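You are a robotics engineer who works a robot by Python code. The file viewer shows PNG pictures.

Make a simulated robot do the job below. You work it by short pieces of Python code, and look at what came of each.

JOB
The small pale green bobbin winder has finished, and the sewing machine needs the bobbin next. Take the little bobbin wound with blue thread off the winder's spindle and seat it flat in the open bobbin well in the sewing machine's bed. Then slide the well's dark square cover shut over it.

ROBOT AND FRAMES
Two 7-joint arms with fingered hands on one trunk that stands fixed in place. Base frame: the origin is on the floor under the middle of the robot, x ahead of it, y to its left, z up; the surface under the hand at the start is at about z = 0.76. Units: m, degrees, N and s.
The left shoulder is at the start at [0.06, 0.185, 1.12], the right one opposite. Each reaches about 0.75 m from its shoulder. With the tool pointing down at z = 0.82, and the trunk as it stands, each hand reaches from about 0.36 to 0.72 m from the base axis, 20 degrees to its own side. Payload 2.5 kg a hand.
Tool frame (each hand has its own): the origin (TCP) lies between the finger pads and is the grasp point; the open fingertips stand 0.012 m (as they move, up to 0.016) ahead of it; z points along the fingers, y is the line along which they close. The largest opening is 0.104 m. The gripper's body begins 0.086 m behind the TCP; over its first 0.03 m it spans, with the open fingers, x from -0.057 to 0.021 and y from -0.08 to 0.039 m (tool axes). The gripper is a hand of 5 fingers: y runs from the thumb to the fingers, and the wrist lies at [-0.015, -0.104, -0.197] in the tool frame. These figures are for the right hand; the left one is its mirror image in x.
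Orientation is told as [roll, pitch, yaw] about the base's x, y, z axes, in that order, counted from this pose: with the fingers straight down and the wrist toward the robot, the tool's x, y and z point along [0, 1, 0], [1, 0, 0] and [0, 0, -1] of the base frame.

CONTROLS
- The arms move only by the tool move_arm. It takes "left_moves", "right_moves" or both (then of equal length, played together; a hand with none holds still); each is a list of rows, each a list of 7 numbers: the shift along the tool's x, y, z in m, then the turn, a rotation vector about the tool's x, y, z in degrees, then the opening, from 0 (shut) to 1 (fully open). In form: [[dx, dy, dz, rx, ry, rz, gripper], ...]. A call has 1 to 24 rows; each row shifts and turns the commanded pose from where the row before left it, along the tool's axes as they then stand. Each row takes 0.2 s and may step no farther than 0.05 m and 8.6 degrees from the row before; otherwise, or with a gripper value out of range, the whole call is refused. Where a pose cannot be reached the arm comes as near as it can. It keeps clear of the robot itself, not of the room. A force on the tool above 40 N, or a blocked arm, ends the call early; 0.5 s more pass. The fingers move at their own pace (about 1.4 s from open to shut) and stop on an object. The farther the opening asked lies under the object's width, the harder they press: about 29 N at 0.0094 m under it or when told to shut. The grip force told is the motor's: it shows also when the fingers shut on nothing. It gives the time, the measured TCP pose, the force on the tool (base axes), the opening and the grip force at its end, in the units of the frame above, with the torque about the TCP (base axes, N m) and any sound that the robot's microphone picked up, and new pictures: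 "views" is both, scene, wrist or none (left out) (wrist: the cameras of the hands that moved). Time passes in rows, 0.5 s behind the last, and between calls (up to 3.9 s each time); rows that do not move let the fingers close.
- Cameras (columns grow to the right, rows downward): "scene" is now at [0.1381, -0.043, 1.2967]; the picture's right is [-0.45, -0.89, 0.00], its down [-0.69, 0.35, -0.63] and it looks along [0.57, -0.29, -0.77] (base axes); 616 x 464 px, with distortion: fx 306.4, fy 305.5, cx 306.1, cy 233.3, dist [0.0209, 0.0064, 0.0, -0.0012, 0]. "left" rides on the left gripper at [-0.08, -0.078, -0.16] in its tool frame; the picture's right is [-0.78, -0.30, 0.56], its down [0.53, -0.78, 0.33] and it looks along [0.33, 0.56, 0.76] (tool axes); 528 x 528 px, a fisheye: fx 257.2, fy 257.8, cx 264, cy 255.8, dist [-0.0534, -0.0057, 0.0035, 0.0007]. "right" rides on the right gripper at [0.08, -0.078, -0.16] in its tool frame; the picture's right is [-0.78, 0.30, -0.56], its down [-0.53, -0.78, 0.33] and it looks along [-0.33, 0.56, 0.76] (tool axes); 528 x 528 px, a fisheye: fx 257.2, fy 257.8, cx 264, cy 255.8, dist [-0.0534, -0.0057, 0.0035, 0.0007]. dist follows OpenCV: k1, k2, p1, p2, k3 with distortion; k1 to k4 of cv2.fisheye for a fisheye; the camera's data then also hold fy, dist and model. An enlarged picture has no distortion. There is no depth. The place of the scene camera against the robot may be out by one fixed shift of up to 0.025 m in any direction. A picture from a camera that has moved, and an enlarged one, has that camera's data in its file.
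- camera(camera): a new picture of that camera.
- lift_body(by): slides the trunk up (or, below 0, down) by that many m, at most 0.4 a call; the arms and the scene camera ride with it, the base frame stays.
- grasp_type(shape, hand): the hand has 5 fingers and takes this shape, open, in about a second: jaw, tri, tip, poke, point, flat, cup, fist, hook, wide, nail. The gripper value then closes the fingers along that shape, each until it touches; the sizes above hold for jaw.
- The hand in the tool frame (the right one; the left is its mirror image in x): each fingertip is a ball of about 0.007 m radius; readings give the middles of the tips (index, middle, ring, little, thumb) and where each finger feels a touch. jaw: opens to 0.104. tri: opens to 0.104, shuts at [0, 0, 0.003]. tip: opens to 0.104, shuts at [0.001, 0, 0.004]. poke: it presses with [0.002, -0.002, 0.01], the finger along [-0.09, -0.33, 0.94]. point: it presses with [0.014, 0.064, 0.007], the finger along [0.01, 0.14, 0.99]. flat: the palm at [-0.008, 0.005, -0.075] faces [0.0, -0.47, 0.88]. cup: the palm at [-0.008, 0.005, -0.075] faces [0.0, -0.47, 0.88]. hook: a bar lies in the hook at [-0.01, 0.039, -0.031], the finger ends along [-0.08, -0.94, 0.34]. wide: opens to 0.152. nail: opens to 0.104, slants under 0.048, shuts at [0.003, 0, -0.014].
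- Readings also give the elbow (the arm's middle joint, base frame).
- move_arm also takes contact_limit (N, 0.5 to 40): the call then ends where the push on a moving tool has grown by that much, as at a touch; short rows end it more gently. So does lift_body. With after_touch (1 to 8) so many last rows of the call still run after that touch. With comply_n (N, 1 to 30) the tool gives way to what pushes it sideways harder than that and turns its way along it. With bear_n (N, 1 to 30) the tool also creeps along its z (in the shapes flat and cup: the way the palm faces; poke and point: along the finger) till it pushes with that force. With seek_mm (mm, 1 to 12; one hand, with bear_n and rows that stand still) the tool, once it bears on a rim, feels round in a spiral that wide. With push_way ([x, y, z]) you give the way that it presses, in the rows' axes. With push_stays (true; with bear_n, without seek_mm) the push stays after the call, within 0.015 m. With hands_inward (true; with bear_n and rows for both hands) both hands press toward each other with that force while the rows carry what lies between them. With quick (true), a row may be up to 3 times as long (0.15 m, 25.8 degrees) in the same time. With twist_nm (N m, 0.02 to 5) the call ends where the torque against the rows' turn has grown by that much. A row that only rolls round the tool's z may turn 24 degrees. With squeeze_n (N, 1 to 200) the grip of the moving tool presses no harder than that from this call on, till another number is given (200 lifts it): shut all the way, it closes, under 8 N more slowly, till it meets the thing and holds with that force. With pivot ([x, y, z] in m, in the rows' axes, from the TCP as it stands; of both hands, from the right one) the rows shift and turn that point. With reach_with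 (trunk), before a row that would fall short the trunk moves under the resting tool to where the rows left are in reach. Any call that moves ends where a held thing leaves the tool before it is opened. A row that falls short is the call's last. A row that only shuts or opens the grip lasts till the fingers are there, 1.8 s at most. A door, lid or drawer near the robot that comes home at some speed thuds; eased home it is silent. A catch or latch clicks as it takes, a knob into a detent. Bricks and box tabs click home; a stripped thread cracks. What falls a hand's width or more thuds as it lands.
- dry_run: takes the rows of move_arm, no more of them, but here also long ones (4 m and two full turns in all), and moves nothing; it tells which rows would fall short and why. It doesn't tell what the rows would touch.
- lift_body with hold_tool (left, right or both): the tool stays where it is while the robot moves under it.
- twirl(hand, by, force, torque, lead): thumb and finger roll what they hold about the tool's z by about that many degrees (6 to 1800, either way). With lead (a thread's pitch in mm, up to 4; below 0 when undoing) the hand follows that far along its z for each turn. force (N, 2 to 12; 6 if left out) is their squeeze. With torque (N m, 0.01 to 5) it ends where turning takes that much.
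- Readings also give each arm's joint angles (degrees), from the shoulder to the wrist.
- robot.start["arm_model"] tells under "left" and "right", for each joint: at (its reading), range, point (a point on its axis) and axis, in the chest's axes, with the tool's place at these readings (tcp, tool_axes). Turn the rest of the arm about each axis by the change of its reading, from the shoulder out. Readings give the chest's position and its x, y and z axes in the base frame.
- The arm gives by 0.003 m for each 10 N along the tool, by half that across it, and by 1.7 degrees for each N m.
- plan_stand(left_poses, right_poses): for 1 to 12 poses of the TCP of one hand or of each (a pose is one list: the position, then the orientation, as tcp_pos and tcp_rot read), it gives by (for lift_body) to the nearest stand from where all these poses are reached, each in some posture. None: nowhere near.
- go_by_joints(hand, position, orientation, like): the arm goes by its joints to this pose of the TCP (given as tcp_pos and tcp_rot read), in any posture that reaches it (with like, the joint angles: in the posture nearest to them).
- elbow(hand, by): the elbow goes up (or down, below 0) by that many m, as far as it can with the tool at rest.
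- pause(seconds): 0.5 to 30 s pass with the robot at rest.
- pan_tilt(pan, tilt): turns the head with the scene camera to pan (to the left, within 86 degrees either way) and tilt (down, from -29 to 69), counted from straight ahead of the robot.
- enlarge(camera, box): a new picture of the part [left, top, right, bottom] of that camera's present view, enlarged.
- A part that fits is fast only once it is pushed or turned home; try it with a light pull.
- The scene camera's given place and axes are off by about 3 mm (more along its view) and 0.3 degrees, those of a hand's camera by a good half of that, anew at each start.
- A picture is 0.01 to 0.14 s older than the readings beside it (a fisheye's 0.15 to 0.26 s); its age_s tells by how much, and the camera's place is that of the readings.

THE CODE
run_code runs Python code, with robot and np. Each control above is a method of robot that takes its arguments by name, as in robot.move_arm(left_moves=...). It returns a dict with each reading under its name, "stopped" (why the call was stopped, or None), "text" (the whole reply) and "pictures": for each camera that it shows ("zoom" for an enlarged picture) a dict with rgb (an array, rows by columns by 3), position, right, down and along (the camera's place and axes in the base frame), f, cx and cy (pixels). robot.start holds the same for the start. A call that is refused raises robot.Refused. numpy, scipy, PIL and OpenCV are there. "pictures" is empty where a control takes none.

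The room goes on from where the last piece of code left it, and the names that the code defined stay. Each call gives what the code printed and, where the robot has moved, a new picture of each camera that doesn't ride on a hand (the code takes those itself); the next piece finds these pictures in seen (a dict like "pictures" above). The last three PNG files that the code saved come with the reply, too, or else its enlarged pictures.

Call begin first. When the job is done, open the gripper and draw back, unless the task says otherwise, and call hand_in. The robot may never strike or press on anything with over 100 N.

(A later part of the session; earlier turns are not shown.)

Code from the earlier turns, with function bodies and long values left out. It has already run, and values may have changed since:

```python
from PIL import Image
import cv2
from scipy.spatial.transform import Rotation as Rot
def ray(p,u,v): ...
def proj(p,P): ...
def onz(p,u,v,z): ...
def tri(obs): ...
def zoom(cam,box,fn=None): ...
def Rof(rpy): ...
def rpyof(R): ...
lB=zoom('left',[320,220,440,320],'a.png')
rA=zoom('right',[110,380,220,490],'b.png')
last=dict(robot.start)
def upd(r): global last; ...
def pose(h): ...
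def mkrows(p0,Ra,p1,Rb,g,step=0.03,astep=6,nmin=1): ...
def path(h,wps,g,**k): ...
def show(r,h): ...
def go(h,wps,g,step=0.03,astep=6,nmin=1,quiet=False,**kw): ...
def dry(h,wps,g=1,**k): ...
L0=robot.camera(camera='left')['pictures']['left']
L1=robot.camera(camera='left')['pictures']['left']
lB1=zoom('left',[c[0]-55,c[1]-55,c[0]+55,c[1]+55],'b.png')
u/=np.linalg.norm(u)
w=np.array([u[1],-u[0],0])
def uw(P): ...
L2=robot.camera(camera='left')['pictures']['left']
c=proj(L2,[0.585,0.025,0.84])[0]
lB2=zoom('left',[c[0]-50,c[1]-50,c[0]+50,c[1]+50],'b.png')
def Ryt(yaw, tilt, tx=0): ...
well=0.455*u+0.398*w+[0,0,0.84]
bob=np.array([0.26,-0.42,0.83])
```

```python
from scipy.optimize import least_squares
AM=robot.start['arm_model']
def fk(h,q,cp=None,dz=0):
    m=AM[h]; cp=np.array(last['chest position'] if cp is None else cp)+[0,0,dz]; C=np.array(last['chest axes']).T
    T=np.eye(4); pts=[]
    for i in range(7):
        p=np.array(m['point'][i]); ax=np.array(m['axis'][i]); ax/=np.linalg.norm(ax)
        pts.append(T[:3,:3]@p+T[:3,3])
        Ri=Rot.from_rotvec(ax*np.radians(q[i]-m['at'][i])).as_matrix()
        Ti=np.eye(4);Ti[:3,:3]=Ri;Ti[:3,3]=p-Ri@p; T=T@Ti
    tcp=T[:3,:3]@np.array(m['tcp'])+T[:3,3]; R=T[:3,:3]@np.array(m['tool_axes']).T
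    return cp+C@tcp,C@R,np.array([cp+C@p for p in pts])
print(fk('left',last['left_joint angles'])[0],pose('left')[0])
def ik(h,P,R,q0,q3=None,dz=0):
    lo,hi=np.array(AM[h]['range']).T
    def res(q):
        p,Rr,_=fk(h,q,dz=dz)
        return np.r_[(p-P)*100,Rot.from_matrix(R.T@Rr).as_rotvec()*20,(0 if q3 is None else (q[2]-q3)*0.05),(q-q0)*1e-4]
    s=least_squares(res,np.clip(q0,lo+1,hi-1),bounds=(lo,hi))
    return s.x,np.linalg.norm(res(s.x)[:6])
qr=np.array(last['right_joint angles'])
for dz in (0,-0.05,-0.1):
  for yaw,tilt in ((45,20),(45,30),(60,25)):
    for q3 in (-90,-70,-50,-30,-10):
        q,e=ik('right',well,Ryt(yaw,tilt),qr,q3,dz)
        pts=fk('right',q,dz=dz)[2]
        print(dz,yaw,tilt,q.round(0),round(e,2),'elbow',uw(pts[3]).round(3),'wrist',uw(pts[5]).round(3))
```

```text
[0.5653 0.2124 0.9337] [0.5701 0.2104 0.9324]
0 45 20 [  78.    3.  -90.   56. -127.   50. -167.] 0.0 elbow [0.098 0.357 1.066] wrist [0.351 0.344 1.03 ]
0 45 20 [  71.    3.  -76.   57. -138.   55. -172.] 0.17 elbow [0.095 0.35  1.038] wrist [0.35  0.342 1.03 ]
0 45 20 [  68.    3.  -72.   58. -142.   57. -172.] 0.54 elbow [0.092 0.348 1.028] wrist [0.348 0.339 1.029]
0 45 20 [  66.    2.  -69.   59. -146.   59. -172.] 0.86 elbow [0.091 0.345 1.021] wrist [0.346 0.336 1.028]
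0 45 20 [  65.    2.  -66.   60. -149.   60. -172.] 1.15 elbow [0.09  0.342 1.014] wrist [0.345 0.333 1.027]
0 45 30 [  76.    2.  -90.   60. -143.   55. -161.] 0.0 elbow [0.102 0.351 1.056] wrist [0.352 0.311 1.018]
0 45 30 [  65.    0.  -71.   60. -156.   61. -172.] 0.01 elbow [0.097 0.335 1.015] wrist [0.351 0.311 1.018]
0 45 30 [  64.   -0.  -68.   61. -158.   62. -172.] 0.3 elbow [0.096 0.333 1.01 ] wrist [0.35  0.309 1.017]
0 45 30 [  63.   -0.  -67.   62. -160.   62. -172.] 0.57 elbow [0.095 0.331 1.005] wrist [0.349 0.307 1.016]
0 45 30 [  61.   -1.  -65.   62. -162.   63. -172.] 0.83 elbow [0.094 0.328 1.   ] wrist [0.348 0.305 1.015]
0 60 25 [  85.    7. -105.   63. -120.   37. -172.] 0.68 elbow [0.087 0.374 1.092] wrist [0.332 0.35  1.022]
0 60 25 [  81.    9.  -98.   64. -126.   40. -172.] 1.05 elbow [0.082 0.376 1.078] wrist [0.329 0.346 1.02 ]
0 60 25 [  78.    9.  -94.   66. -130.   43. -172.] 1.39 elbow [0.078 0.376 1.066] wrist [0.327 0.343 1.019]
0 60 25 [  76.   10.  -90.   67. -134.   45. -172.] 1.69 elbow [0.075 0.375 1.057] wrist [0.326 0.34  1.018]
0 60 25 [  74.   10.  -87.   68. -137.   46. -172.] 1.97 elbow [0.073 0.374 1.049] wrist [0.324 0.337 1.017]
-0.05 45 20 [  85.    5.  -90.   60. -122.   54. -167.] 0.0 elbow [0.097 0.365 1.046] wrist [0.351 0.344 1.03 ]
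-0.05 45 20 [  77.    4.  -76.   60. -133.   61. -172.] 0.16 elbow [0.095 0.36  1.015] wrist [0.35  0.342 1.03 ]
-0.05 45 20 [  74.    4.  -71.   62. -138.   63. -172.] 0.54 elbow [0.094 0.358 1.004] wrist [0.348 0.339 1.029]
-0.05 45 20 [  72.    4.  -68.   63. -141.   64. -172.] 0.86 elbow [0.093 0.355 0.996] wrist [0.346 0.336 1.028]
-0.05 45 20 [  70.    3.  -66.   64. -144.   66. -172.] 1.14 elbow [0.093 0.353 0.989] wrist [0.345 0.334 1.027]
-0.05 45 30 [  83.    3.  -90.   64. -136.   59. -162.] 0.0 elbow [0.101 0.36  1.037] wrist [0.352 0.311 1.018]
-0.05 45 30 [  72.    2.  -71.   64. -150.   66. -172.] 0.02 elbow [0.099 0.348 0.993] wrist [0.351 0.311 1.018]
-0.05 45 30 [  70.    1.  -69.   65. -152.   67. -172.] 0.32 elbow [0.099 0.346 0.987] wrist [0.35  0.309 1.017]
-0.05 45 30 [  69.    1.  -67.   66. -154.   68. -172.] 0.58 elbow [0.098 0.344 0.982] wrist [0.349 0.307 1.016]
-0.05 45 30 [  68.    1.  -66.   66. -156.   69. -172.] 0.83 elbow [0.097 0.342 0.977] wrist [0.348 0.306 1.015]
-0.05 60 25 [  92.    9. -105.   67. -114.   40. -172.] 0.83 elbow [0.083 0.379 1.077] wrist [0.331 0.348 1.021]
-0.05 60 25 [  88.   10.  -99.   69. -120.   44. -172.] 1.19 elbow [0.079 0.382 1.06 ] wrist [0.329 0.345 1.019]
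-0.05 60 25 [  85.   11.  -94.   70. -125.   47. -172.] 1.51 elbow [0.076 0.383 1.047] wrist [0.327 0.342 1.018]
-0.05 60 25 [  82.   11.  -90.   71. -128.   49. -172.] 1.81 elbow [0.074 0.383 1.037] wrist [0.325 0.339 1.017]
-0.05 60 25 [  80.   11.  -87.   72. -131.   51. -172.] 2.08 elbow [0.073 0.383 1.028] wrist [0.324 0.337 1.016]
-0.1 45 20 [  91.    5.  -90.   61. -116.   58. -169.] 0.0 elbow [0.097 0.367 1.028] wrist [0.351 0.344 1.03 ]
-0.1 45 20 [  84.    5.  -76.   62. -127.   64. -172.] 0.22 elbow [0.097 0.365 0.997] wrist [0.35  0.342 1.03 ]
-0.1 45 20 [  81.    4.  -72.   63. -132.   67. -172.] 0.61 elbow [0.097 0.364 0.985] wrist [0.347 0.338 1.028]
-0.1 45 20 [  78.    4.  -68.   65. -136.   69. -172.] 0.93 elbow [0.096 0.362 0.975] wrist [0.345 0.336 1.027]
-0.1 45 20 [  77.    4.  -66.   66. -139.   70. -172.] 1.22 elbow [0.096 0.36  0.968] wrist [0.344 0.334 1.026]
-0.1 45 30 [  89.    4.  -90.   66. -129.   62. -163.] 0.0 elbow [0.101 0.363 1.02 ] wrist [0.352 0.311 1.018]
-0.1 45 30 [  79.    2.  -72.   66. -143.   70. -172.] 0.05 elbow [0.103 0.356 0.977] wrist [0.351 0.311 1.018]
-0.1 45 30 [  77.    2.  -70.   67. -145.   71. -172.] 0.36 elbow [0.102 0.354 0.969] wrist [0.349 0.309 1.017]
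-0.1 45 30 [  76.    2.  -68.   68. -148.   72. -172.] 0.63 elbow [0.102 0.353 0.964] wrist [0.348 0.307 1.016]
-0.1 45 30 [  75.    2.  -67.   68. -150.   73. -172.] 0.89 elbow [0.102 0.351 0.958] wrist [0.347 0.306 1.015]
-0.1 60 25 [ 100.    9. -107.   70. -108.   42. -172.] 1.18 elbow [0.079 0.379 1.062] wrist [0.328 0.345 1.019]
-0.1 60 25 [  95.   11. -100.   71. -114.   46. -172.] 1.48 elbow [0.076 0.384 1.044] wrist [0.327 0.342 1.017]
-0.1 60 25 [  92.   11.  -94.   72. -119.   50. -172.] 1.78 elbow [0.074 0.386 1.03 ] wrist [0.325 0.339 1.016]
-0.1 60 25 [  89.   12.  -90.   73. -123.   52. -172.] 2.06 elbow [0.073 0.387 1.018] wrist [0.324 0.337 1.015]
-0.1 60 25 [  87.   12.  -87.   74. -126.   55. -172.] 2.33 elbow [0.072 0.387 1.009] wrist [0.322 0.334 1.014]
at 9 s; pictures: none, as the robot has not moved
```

```python
def ik2(h,P,R,q0,q3,dz=0):
    lo,hi=np.array(AM[h]['range']).T
    idx=[0,1,3,4,5,6]
    def full(x):
        q=np.zeros(7);q[idx]=x;q[2]=q3;return q
    def res(x):
        p,Rr,_=fk(h,full(x),dz=dz)
        return np.r_[(p-P)*100,Rot.from_matrix(R.T@Rr).as_rotvec()*20]
    s=least_squares(res,np.clip(np.array(q0,float),lo+1,hi-1)[idx],bounds=(lo[idx],hi[idx]))
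    return full(s.x),np.linalg.norm(res(s.x))
for dz in (0,-0.08):
  for yaw,tilt in ((30,30),(45,30),(45,40)):
    for q3,q0 in ((-135,[80,0,0,60,-120,55,-150]),(-110,[80,0,0,60,-120,55,-150]),(-90,[80,0,0,60,-120,55,-150]),(-60,[60,0,0,60,30,-55,10]),(-40,[60,0,0,60,30,-55,10]),(-20,[60,0,0,60,30,-55,10])):
        q,e=ik2('right',well,Ryt(yaw,tilt),q0,q3,dz)
        pts=fk('right',q,dz=dz)[2]
        print(dz,yaw,tilt,q.round(0),round(e,2),'elbow',uw(pts[3]).round(3),'wrist',uw(pts[5]).round(3))
rr=upd(robot.pan_tilt(pan=-18,tilt=45)); S4=rr['pictures']['scene']
Image.fromarray(S4['rgb']).resize((1232,928),Image.LANCZOS).save('a.png')
Rr0=robot.camera(camera='right')['pictures']['right']
Image.fromarray(Rr0['rgb']).resize((1056,1056),Image.LANCZOS).save('b.png')
```

```text
0 30 30 [  96.  -15. -135.   50. -108.   46. -133.] 0.0 elbow [0.149 0.298 1.133] wrist [0.377 0.287 1.018]
0 30 30 [  85.   -8. -110.   50. -130.   57. -140.] 0.0 elbow [0.135 0.319 1.093] wrist [0.377 0.287 1.018]
0 30 30 [  76.   -6.  -90.   50. -147.   64. -149.] 0.0 elbow [0.127 0.32  1.057] wrist [0.377 0.287 1.018]
0 30 30 [ 62. -10. -60.  50.   8. -69.  16.] 0.0 elbow [0.122 0.295 1.008] wrist [0.377 0.288 1.018]
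0 30 30 [ 54. -16. -40.  50. -10. -69.   5.] 0.0 elbow [0.125 0.263 0.986] wrist [0.377 0.288 1.018]
0 30 30 [ 48. -23. -20.  53. -24. -66.  -8.] 0.94 elbow [0.126 0.232 0.971] wrist [0.369 0.299 1.019]
0 45 30 [  99.   -8. -135.   60. -114.   34. -138.] 0.0 elbow [0.131 0.325 1.148] wrist [0.351 0.311 1.018]
0 45 30 [  87.    0. -110.   60. -130.   47. -150.] 0.0 elbow [0.112 0.35  1.099] wrist [0.352 0.311 1.018]
0 45 30 [  76.    2.  -90.   60. -143.   55. -161.] 0.0 elbow [0.102 0.351 1.056] wrist [0.352 0.311 1.018]
0 45 30 [ 60.  -2. -60.  60.  17. -63.   1.] 0.0 elbow [0.097 0.321 0.996] wrist [0.351 0.311 1.018]
0 45 30 [ 51. -10. -40.  60.   2. -65. -12.] 0.0 elbow [0.102 0.283 0.968] wrist [0.351 0.311 1.018]
0 45 30 [ 45. -20. -20.  60. -13. -64. -26.] 0.0 elbow [0.114 0.237 0.957] wrist [0.351 0.311 1.018]
0 45 40 [  97.  -11. -135.   62. -127.   43. -130.] 0.0 elbow [0.139 0.314 1.139] wrist [0.352 0.282 1.001]
0 45 40 [  84.   -2. -110.   62. -143.   54. -145.] 0.0 elbow [0.118 0.34  1.088] wrist [0.352 0.282 1.001]
0 45 40 [  73.   -0.  -90.   62. -156.   60. -158.] 0.0 elbow [0.106 0.34  1.042] wrist [0.352 0.282 1.001]
0 45 40 [ 56.  -5. -60.  62.   3. -65.   2.] 0.0 elbow [0.098 0.305 0.98 ] wrist [0.352 0.282 1.001]
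0 45 40 [ 46. -13. -40.  62. -12. -64. -12.] 0.0 elbow [0.101 0.263 0.954] wrist [0.352 0.282 1.001]
0 45 40 [ 40. -23. -20.  63. -25. -59. -28.] 0.33 elbow [0.11  0.215 0.945] wrist [0.349 0.286 1.001]
-0.08 30 30 [ 109.  -14. -135.   56.  -95.   48. -138.] 0.0 elbow [0.14  0.295 1.113] wrist [0.377 0.287 1.018]
-0.08 30 30 [  97.   -6. -110.   56. -119.   61. -144.] 0.0 elbow [0.13  0.327 1.069] wrist [0.377 0.287 1.018]
-0.08 30 30 [  87.   -4.  -90.   56. -136.   70. -151.] 0.0 elbow [0.126 0.334 1.027] wrist [0.377 0.287 1.018]
-0.08 30 30 [ 71.  -8. -60.  56.  16. -79.  14.] 0.0 elbow [0.128 0.312 0.966] wrist [0.377 0.288 1.018]
-0.08 30 30 [ 62. -16. -40.  56.  -3. -80.   2.] 0.0 elbow [0.135 0.279 0.937] wrist [0.377 0.288 1.018]
-0.08 30 30 [ 56. -23. -20.  59. -18. -78. -12.] 1.15 elbow [0.14  0.246 0.92 ] wrist [0.368 0.302 1.02 ]
-0.08 45 30 [ 111.   -7. -135.   65.  -99.   35. -146.] 0.0 elbow [0.12  0.32  1.127] wrist [0.352 0.311 1.018]
-0.08 45 30 [  98.    2. -110.   65. -118.   51. -154.] 0.0 elbow [0.106 0.355 1.075] wrist [0.352 0.311 1.018]
-0.08 45 30 [  87.    4.  -90.   65. -132.   61. -163.] 0.0 elbow [0.101 0.362 1.027] wrist [0.352 0.311 1.018]
-0.08 45 30 [ 69.  -1. -60.  65.  25. -73.   1.] 0.0 elbow [0.105 0.339 0.957] wrist [0.351 0.311 1.018]
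-0.08 45 30 [ 60.  -9. -40.  65.   9. -76. -12.] 0.0 elbow [0.115 0.301 0.922] wrist [0.351 0.311 1.018]
-0.08 45 30 [ 53. -21. -20.  65.  -9. -76. -27.] 0.0 elbow [0.13  0.25  0.906] wrist [0.351 0.311 1.018]
-0.08 45 40 [ 111.  -10. -135.   68. -113.   43. -137.] 0.0 elbow [0.129 0.309 1.123] wrist [0.352 0.282 1.001]
-0.08 45 40 [  97.   -1. -110.   68. -131.   58. -149.] 0.0 elbow [0.114 0.348 1.066] wrist [0.352 0.282 1.001]
-0.08 45 40 [  84.    2.  -90.   68. -145.   67. -160.] 0.0 elbow [0.107 0.355 1.014] wrist [0.352 0.282 1.001]
-0.08 45 40 [ 65.  -3. -60.  68.  12. -75.  -0.] 0.0 elbow [0.107 0.325 0.939] wrist [0.352 0.282 1.001]
-0.08 45 40 [ 55. -12. -40.  68.  -5. -76. -15.] 0.0 elbow [0.115 0.281 0.903] wrist [0.352 0.282 1.001]
-0.08 45 40 [ 47. -23. -20.  69. -19. -72. -32.] 0.76 elbow [0.125 0.231 0.889] wrist [0.347 0.292 1.002]
at 10 s; pictures: scene, a.png, b.png
```

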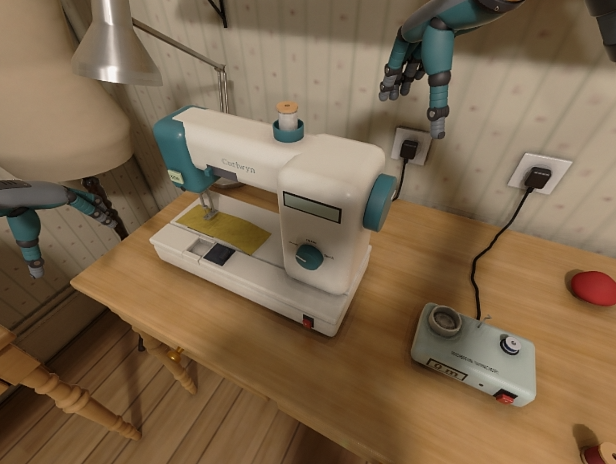

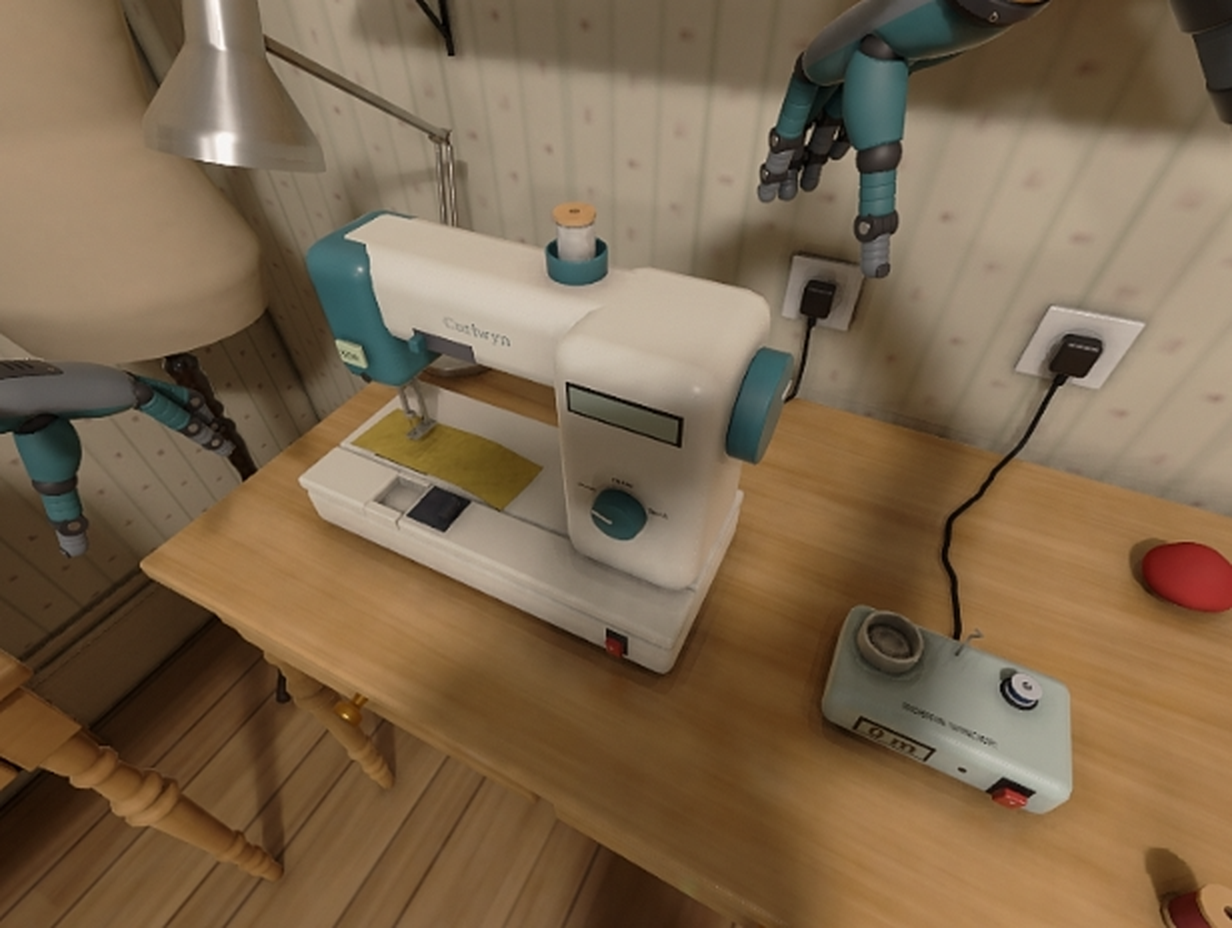

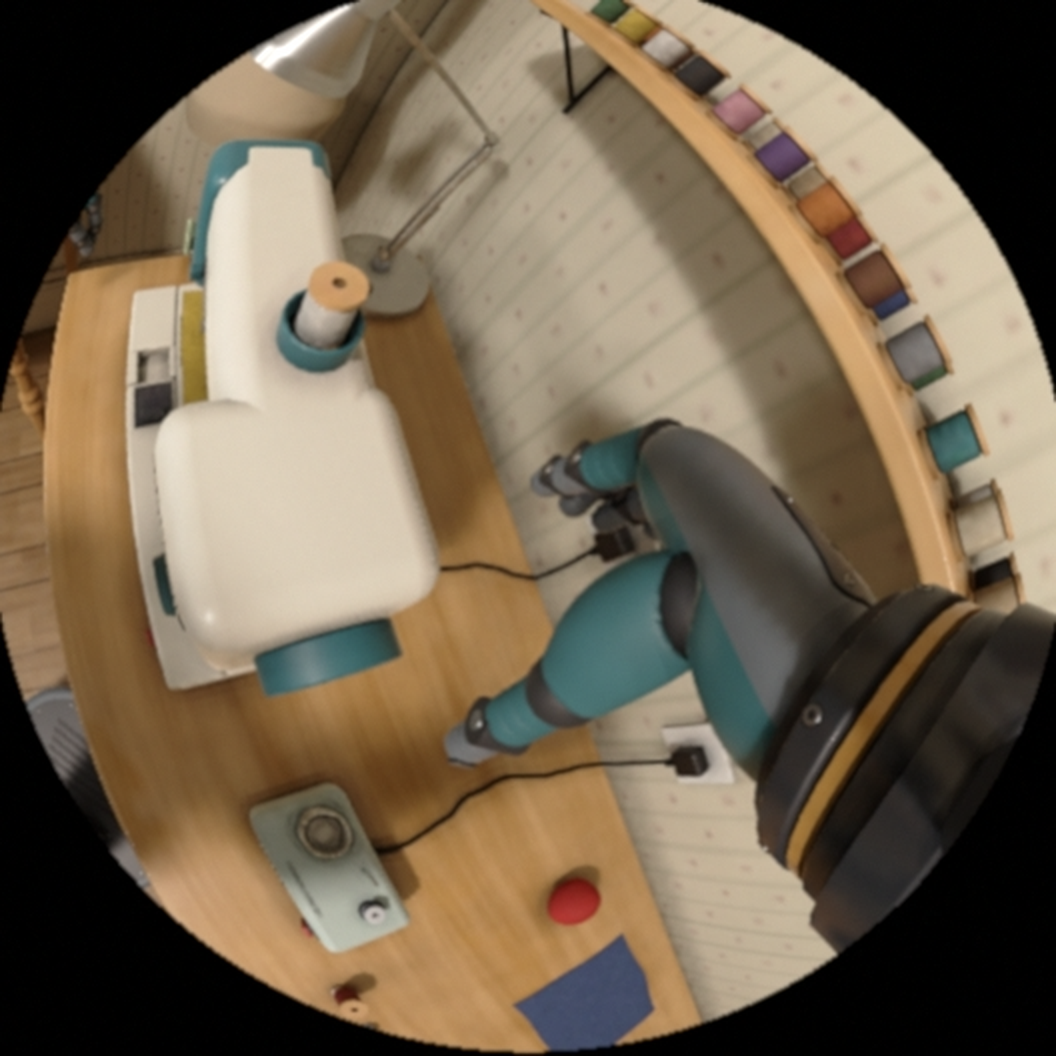

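```python
for dz in (0,):
  for yaw,tilt in ((-60,30),(-45,30),(-20,30),(0,30),(20,30)):
    for q3,q0 in ((-90,[60,60,0,110,-120,55,-150]),(-60,[60,60,0,110,-120,55,-150]),(-30,[60,60,0,110,-120,55,-150])):
        q,e=ik2('right',bob,Ryt(yaw,tilt),q0,q3,dz)
        pts=fk('right',q,dz=dz)[2]
        print(dz,yaw,tilt,q.round(0),round(e,2),'elbow',uw(pts[3]).round(3),'wrist',uw(pts[5]).round(3))
r=upd(robot.grasp_type(shape='tip',hand='right')); print(r['right_fingertips'])
wps=[([0.38,-0.39,1.11],Ryt(0,0)),([0.31,-0.43,0.95],Ryt(0,10))]
dry('right',wps)
```

```text
0 -60 30 [  63.   83.  -90.  127. -138.  108.  -83.] 0.0 elbow [-0.246  0.39   1.098] wrist [-0.007  0.402  1.008]
0 -60 30 [  35.   82.  -60.  127. -141.  110.  -86.] 0.0 elbow [-0.251  0.385  1.083] wrist [-0.007  0.402  1.008]
0 -60 30 [   8.   77.  -30.  127. -146.  114.  -92.] 0.0 elbow [-0.257  0.373  1.055] wrist [-0.007  0.402  1.008]
0 -45 30 [  59.   89.  -90.  134. -148.  100.  -91.] 0.0 elbow [-0.266  0.376  1.109] wrist [-0.031  0.376  1.008]
0 -45 30 [  29.   88.  -60.  134. -149.  100.  -92.] 0.0 elbow [-0.268  0.374  1.106] wrist [-0.031  0.376  1.008]
0 -45 30 [  -0.   87.  -30.  134. -150.  101.  -94.] 0.0 elbow [-0.27   0.372  1.1  ] wrist [-0.031  0.376  1.008]
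0 -20 30 [  50.  101.  -90.  141. -164.   77. -105.] 0.25 elbow [-0.3    0.341  1.144] wrist [-0.082  0.352  1.01 ]
0 -20 30 [  16.  103.  -60.  141. -164.   75.  -97.] 0.19 elbow [-0.282  0.356  1.168] wrist [-0.082  0.351  1.01 ]
0 -20 30 [ -24.  117.  -30.  141. -164.   70.  -78.] 0.25 elbow [-0.222  0.386  1.219] wrist [-0.08   0.351  1.009]
0 0 30 [  50.  112.  -90.  140. -164.   52. -122.] 1.8 elbow [-0.318  0.305  1.177] wrist [-0.121  0.363  1.025]
0 0 30 [  15.  113.  -60.  140. -164.   53. -110.] 2.59 elbow [-0.282  0.341  1.21 ] wrist [-0.106  0.367  1.027]
0 0 30 [ -22.  119.  -30.  140. -164.   60.  -93.] 3.76 elbow [-0.218  0.383  1.231] wrist [-0.078  0.362  1.018]
0 20 30 [  46.  120.  -90.  135. -164.   24. -139.] 2.27 elbow [-0.323  0.282  1.203] wrist [-0.163  0.38   1.029]
0 20 30 [  13.  119.  -60.  135. -164.   30. -124.] 4.4 elbow [-0.276  0.331  1.237] wrist [-0.129  0.392  1.037]
0 20 30 [ -20.  121.  -30.  137. -164.   47. -109.] 6.8 elbow [-0.217  0.38   1.237] wrist [-0.079  0.378  1.022]
[[-0.0003, 0.0587, 0.0025], [-0.0081, -0.0029, -0.0431], [-0.0257, -0.0075, -0.0505], [-0.0357, -0.0086, -0.055], [-0.0007, -0.059, 0.0023]]
7 every row is in reach
right fingertips at the last pose, as now bent (base frame): [[0.367, -0.43, 0.947], [0.306, -0.431, 0.993], [0.301, -0.446, 1.005], [0.3, -0.456, 1.012], [0.249, -0.43, 0.947]]
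at 11 s; pictures: scene
```

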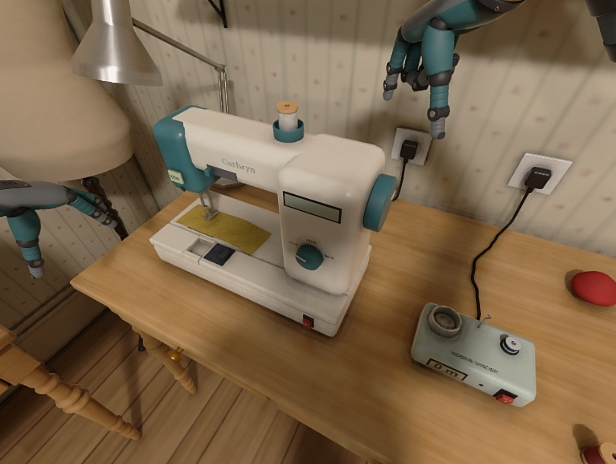

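```python
wps=[([0.37,-0.40,1.11],Ryt(-15,0)),([0.29,-0.44,1.02],Ryt(-35,10)),([0.27,-0.43,0.95],Ryt(-45,25))]
d=dry('right',wps)
```

```text
10 every row is in reach
right fingertips at the last pose, as now bent (base frame): [[0.309, -0.471, 0.948], [0.274, -0.419, 0.996], [0.264, -0.424, 1.01], [0.258, -0.43, 1.02], [0.226, -0.388, 0.948]]
at 13 s; pictures: scene
```

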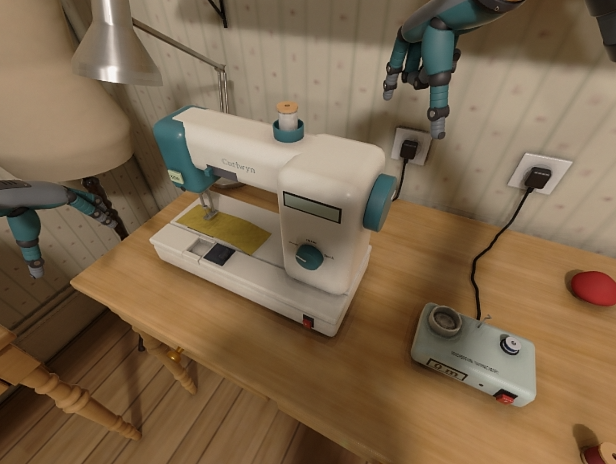

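```python
r=go('right',wps,0.7)
def snap(cam,P,half,fn=None,full=None):
    upd(robot.pause(seconds=0.5))
    F=robot.camera(camera=cam)['pictures'][cam]
    if full: Image.fromarray(F['rgb']).resize((F['rgb'].shape[1]*2,F['rgb'].shape[0]*2),Image.LANCZOS).save(full)
    c=proj(F,P)[0]; H,W_=F['rgb'].shape[:2]
    c=np.clip(c,[half,half],[W_-half,H-half])
    return F,zoom(cam,[c[0]-half,c[1]-half,c[0]+half,c[1]+half],fn)
R1,rz1=snap('right',bob,44,'b.png','a.png')
```

```text
stopped  None  | t  19.3  tcp_pos=[0.2684, -0.4287, 0.9499]  tcp_rot=[-24.6, 0.0, -45.0]  force=[1.0, 0.2, 0.9]  finger_gap=0.0748  grip_force=0.0  joint angles=[61.3, 102.0, -59.4, 139.8, -125.1, 103.5, -108.1]  elbow=[0.0297, -0.4517, 1.147]
at 20 s; pictures: scene, a.png, b.png
```

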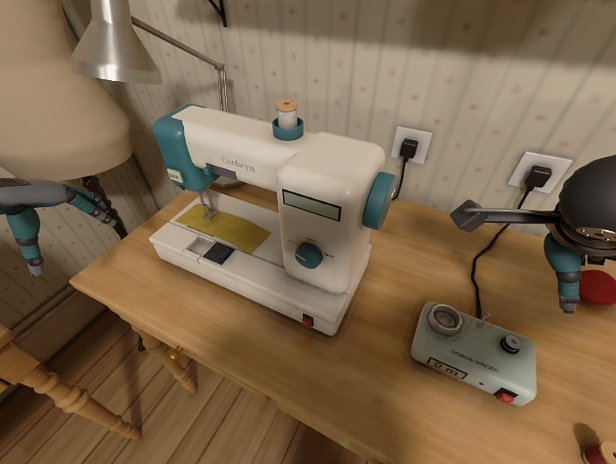

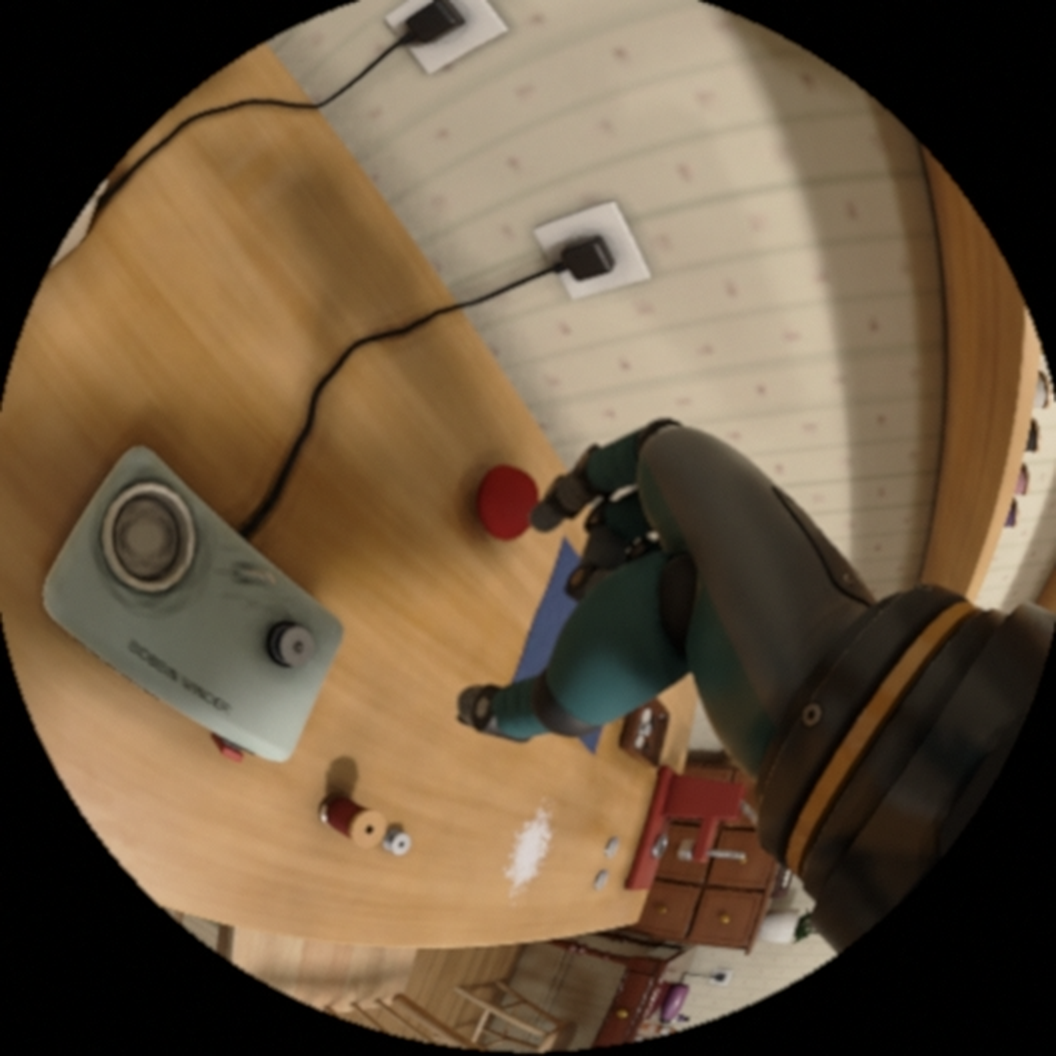

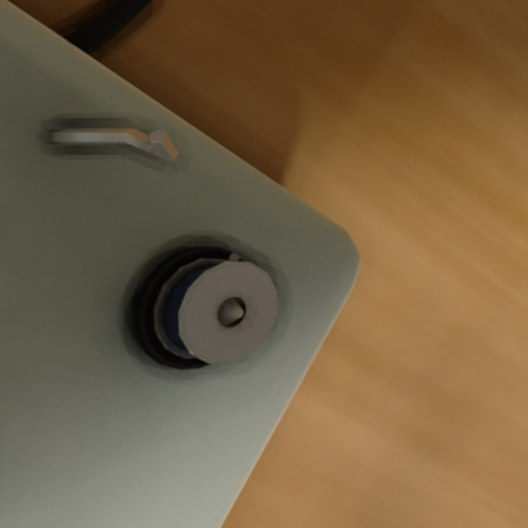

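```python
print(tri([(rz1,231,312),(rA,463,250)]))
r=go('right',[([0.32,-0.49,0.90],Ryt(-45,25))],0.7)
R2,rz2=snap('right',bob,44,'a.png')
r=go('right',[([0.27,-0.42,0.90],Ryt(-50,25)),([0.225,-0.39,0.89],Ryt(-65,25))],0.7)
R3,rz3=snap('right',bob,44,'b.png')
```

```text
(array([ 0.2618, -0.3805,  0.8652]), [0.0029, 0.0029])
stopped  None  | t  21.2  tcp_pos=[0.3194, -0.4906, 0.8987]  tcp_rot=[-25.6, 0.1, -45.1]  force=[0.2, -0.3, -0.1]  finger_gap=0.0748  grip_force=0.1  joint angles=[54.5, 95.6, -64.8, 120.2, -135.4, 89.5, -113.7]  elbow=[0.0597, -0.4548, 1.1319]
stopped  None  | t  25.4  tcp_pos=[0.2272, -0.3896, 0.8891]  tcp_rot=[-24.7, -0.2, -64.8]  force=[-0.8, 1.4, -0.6]  finger_gap=0.0748  grip_force=0.0  joint angles=[-18.0, 118.8, -8.1, 143.6, -114.4, 91.6, -59.0]  elbow=[0.1176, -0.4251, 1.2349]
at 26 s; pictures: scene, a.png, b.png
```

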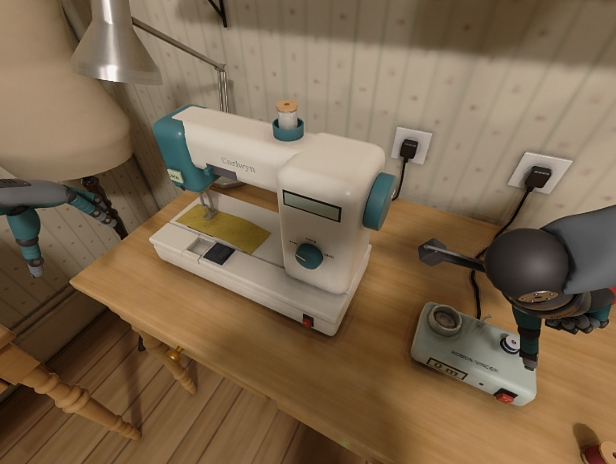

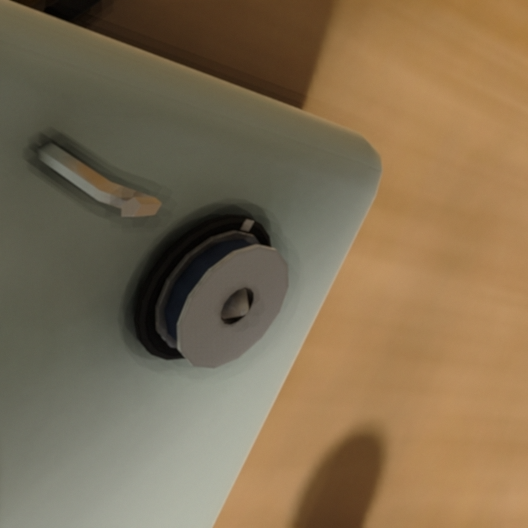

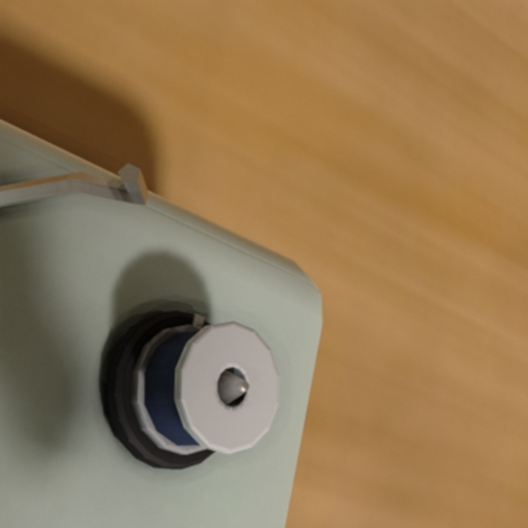

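```python
obs=[(rz1,231,312),(rz2,237,305.5),(rz3,233,387)]
B,e=tri(obs); print(B,uw(B),e)
print(tri(obs[:2]),tri(obs[1:]),tri([obs[0],obs[2]]))
G,e=tri([(rz1,160,138),(rz2,130,200),(rz3,130,175)]); print('guide',G,uw(G),e)
G0,e=tri([(rz1,55,136),(rz2,43,153)]); print('guide foot',G0,uw(G0),e)
print('mark',tri([(rz1,234,257),(rz2,247,225),(rz3,199,321)]))
for pt in [(228,322),(230,452),(280,387),(182,390)]:
    print(np.linalg.norm(onz(rz3,*pt,B[2])-B))
def circ(c,r,n=60):
    t=np.linspace(0,2*np.pi,n); return np.array(c)+r*np.c_[np.cos(t),np.sin(t),0*t]
def overlay(p,curves,fn,sc=2):
    im=cv2.resize(np.ascontiguousarray(p['rgb']),None,fx=sc,fy=sc,interpolation=cv2.INTER_CUBIC)
    cols=[(255,0,0),(0,255,0),(0,128,255),(255,255,0),(255,0,255),(0,255,255)]
    for i,c in enumerate(curves):
        q=(proj(p,c)+0.5)*sc-0.5
        if len(q)==1: cv2.drawMarker(im,tuple(int(round(x)) for x in q[0]),cols[i%6],cv2.MARKER_CROSS,10,1)
        else: cv2.polylines(im,[np.round(q*16).astype(np.int32)],False,cols[i%6],1,cv2.LINE_AA,4)
    Image.fromarray(im).save(fn)
overlay(rz3,[circ(B,0.0105),circ(B-[0,0,0.0115],0.0105)],'a.png')
overlay(rz2,[circ(B,0.0105),circ(B-[0,0,0.0115],0.0105)],'b.png')
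```

```text
[ 0.249  -0.4004  0.8298] [-0.1116  0.4581  0.8298] [0.0005, 0.0012, 0.001]
(array([ 0.2493, -0.4005,  0.8292]), [0.0008, 0.0008]) (array([ 0.2489, -0.4003,  0.8295]), [0.0011, 0.0011]) (array([ 0.249 , -0.4   ,  0.8313]), [0.0005, 0.0005])
guide [ 0.2908 -0.3806  0.8515] [-0.0682  0.4741  0.8515] [0.0007, 0.0019, 0.0013]
guide foot [ 0.2919 -0.3785  0.8159] [-0.0659  0.4734  0.8159] [0.0007, 0.0007]
mark (array([ 0.2573, -0.4087,  0.8188]), [0.0007, 0.0011, 0.001])
0.00955995092150134
0.010831089117160669
0.011218580104971801
0.009293154206162493
at 26 s; pictures: a.png, b.png
```

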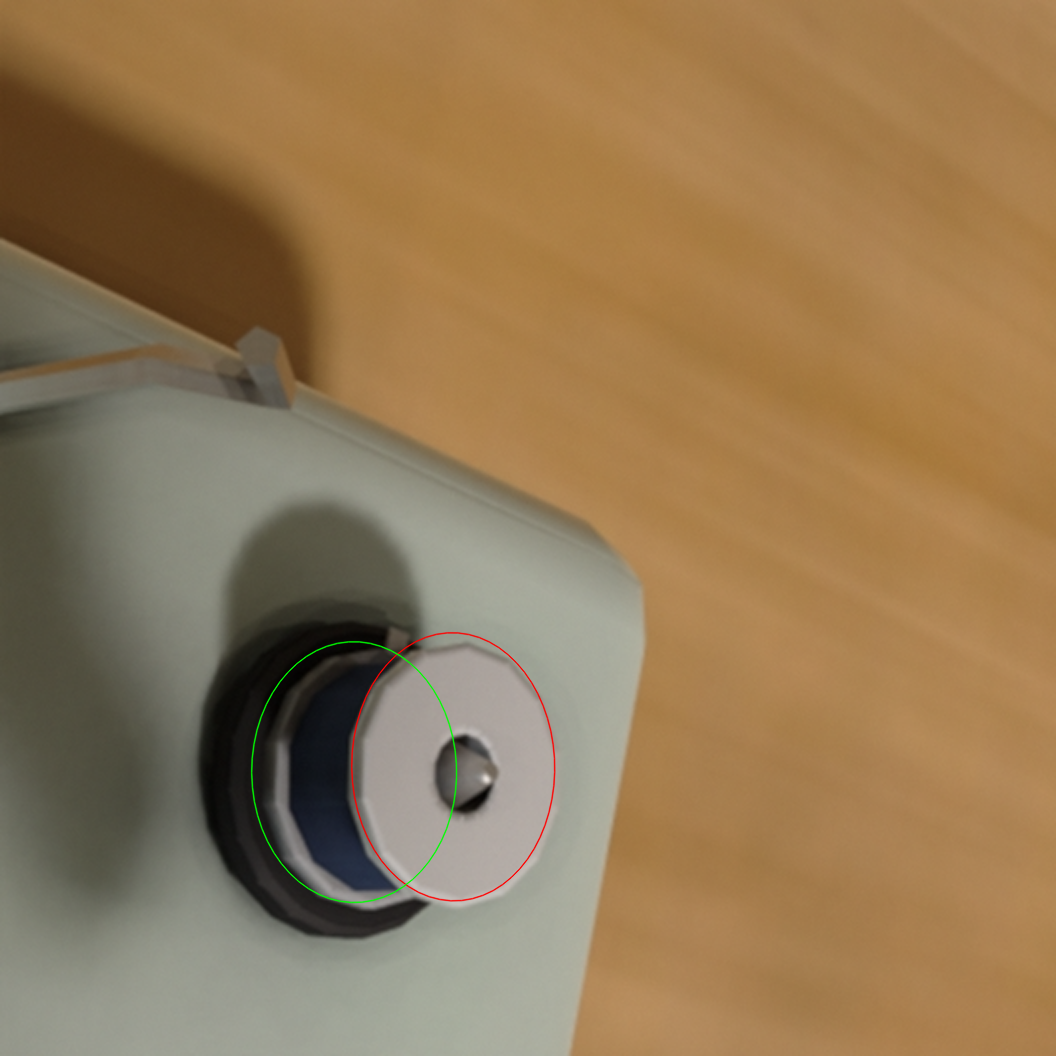

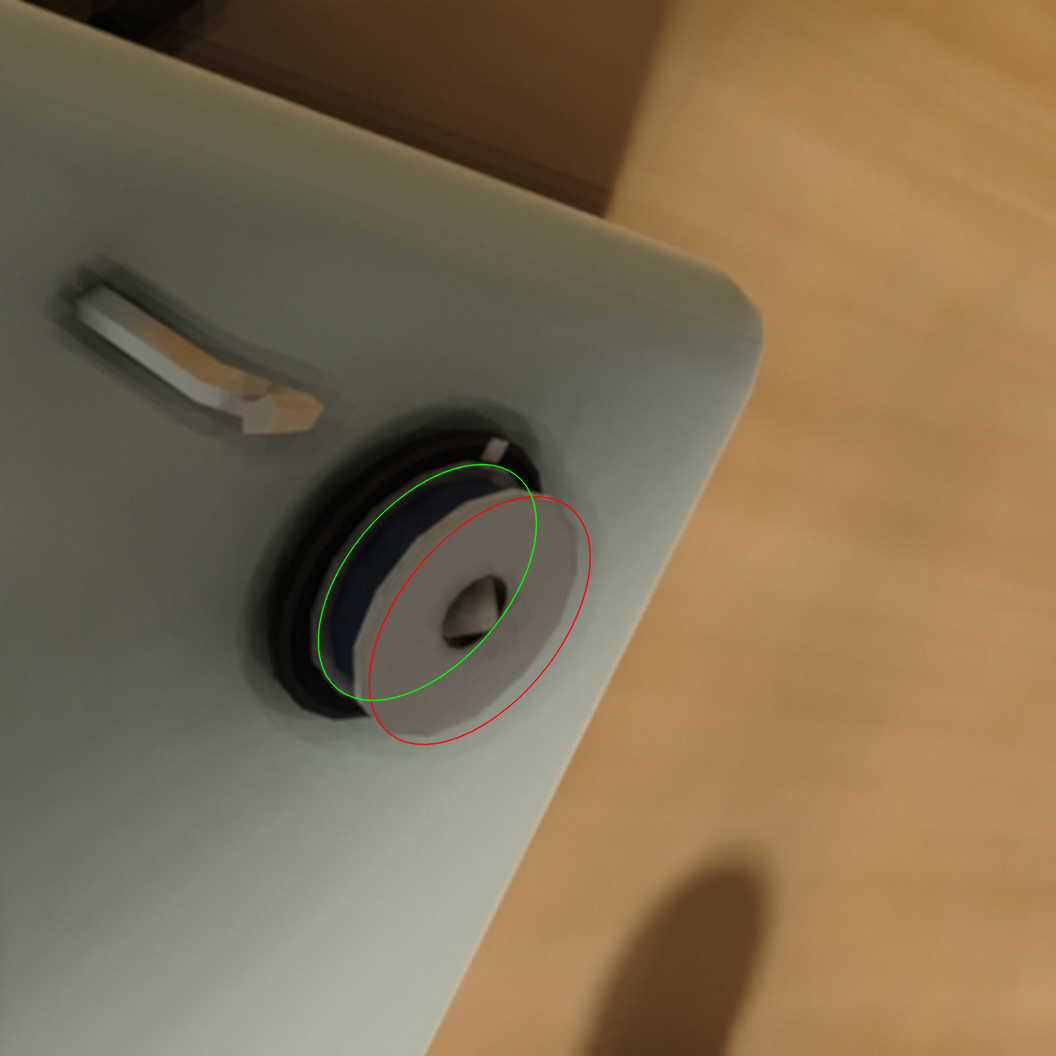

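```python
def M(U,W,z): return U*u+W*w+np.array([0,0,z])
def rect(U0,U1,W0,W1,z): 
    c=[(U0,W0),(U1,W0),(U1,W1),(U0,W1),(U0,W0)]
    return np.array([M(*(np.array(c[i])+(np.array(c[i+1])-c[i])*t),z) for i in range(4) for t in np.linspace(0,1,6)])
cur=[rect(0.3833,0.4290,0.3780,0.4222,0.834),rect(0.436,0.470,0.385,0.415,0.831),rect(0.436,0.470,0.385,0.415,0.817)]
overlay(lB1,cur,'a.png');overlay(lB2,cur,'b.png')
```

```text
at 26 s; pictures: a.png, b.png
```

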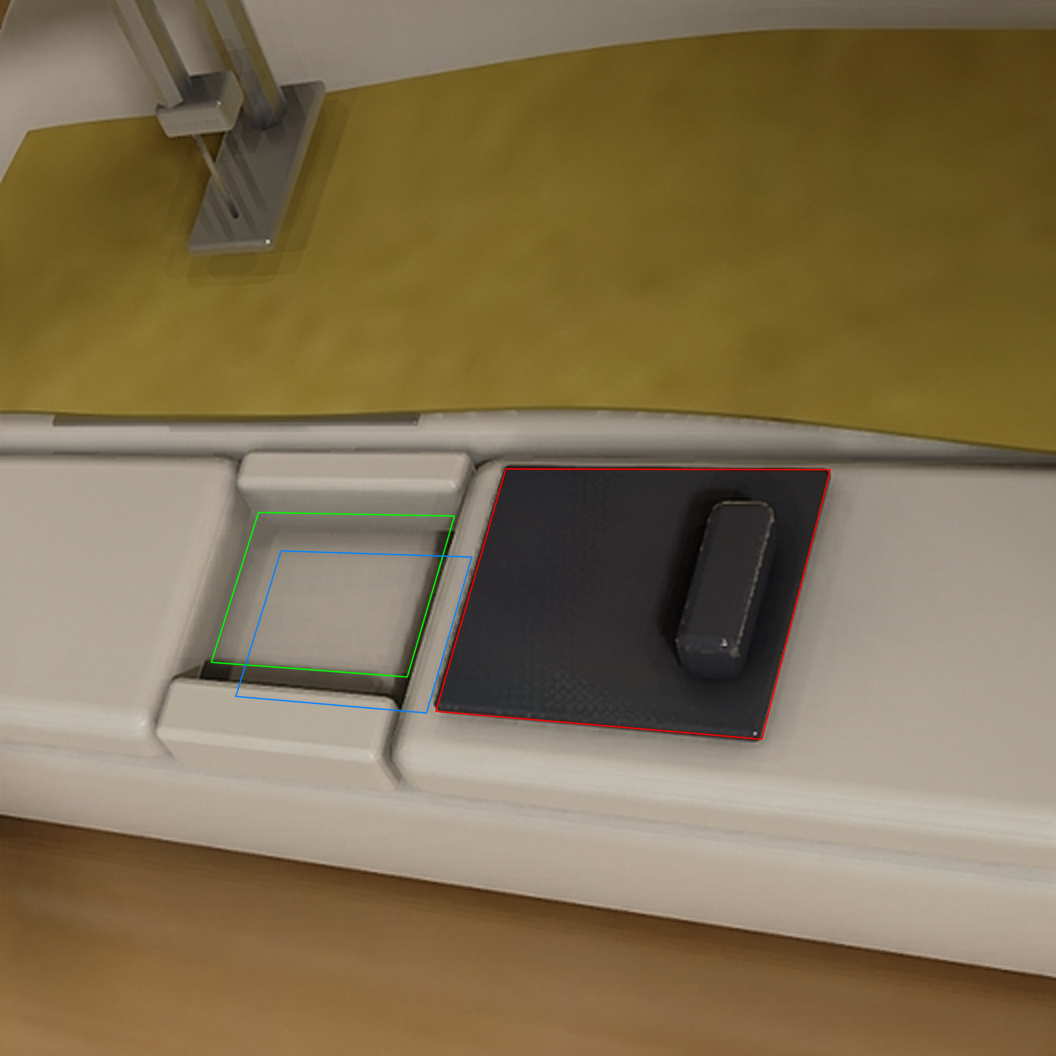

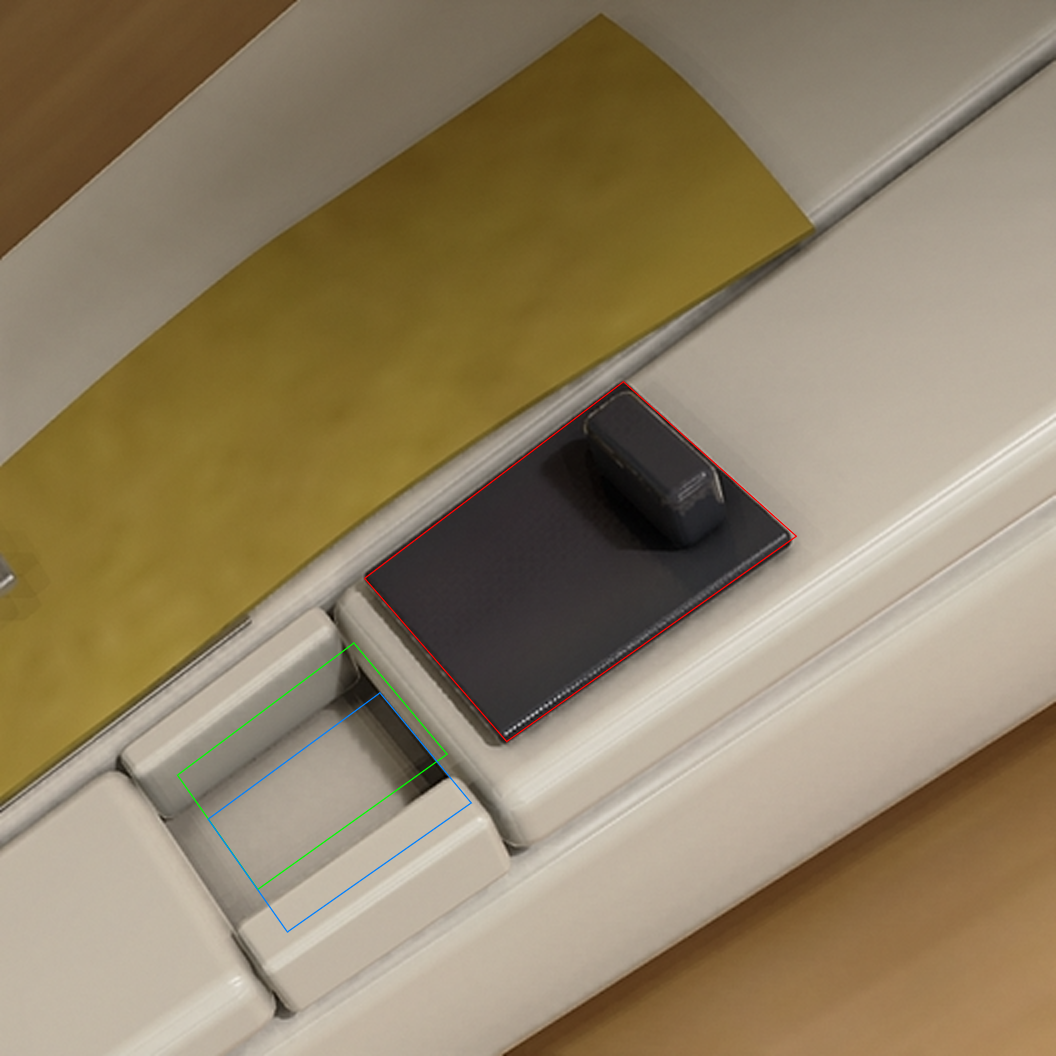

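```python
r=go('right',[([0.249,-0.400,0.89],Ryt(-50,25))],0.7)
r=upd(robot.lift_body(by=0.06,hold_tool='both')); show(r,'right'); show(r,'left')
r=upd(robot.move_arm(right_moves=[[0,0,0,0,0,0,0.19]]*2)); print(r['text'])
rr=upd(robot.pan_tilt(pan=-55,tilt=55)); S5=rr['pictures']['scene']
F,z=snap('right',pose('right')[0],60,'b.png')
Fs,zs=snap('scene',pose('right')[0],50,'a.png')
p,R=pose('right'); tips=np.array(last['right_fingertips'])
def ball(c,p,r=0.007):
    d=c-p['position'];d/=np.linalg.norm(d);a=np.cross(d,[0,0,1]);a/=np.linalg.norm(a);b=np.cross(d,a);t=np.linspace(0,2*np.pi,40)
    return c+r*(np.outer(np.cos(t),a)+np.outer(np.sin(t),b))
overlay(z,[ball(p+R@tips[0],z),ball(p+R@tips[4],z)],'b.png')
```

```text
stopped  None  | t  27.0  tcp_pos=[0.2482, -0.4022, 0.8912]  tcp_rot=[-25.1, 0.2, -49.9]  force=[0.4, 0.0, 0.1]  finger_gap=0.0748  grip_force=0.1  joint angles=[-11.4, 121.2, -17.0, 144.4, -124.6, 82.7, -70.7]  elbow=[0.1034, -0.4198, 1.2523]
stopped  None  | t  28.5  tcp_pos=[0.2484, -0.4031, 0.891]  tcp_rot=[-25.0, 0.2, -50.1]  force=[-0.6, 0.0, 0.2]  finger_gap=0.0748  grip_force=0.0  joint angles=[-33.3, 112.8, -7.5, 139.5, -136.7, 85.8, -64.6]  elbow=[0.1323, -0.4337, 1.2525]
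stopped  None  | t  28.5  tcp_pos=[0.5706, 0.2108, 0.9302]  tcp_rot=[0.0, 0.0, -44.9]  force=[0.3, 0.6, 0.0]  finger_gap=0.1037  grip_force=0.1  joint angles=[60.2, 39.0, -44.0, 67.2, 76.6, -70.7, -30.9]  elbow=[0.2559, 0.3456, 1.0803]
t: 30.2
left_tcp_pos: [0.5705, 0.2106, 0.9317]
left_tcp_rot: [0.0, 0.0, -44.9]
left_force: [-0.1, 0.2, 0.2]
left_mean force: [-0.04, -0.06, 0.11]
left_wrist_torque: [0.02, 0.01, 0.04]
left_finger_gap: 0.1037
left_grip_force: 0.0
left_shape: jaw
left_fingertips: [[-0.0065, 0.0582, 0.0025], [0.0107, 0.0587, 0.0042], [0.0275, 0.0592, 0.0], [0.0436, 0.0568, -0.0188], [0.0, -0.0594, 0.0018]]
left_joint angles: [60.3, 39.1, -43.9, 67.3, 76.6, -70.7, -30.9]
left_elbow: [0.2559, 0.3456, 1.0803]
right_tcp_pos: [0.2483, -0.403, 0.8914]
right_tcp_rot: [-25.0, 0.2, -50.0]
right_force: [-0.1, -0.1, 0.4]
right_mean force: [-0.09, 0.05, -0.12]
right_wrist_torque: [-0.01, -0.02, -0.03]
right_finger_gap: 0.0195
right_grip_force: 0.0
right_shape: tip
right_fingertips: [[0.0006, 0.0159, 0.0041], [-0.0094, -0.0041, -0.0472], [-0.0254, -0.0068, -0.0557], [-0.0363, -0.0075, -0.062], [-0.0003, -0.0168, 0.0033]]
right_joint angles: [-33.1, 112.9, -7.6, 139.6, -136.6, 85.8, -64.6]
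right_elbow: [0.1323, -0.4337, 1.2525]
right joints allow a turn about the tool's z of: [360.0, -120.0]
trunk travel left (down, up): [-0.735, 0.115]
chest position: [0.0041, 0.0003, 1.1783]
chest axes: [[1.0, 0.0, -0.0034], [0.0, 1.0, 0.0005], [0.0034, -0.0005, 1.0]]
head pan, tilt: [-18.1, 45.0]
at 33 s; pictures: scene, a.png, b.png
```

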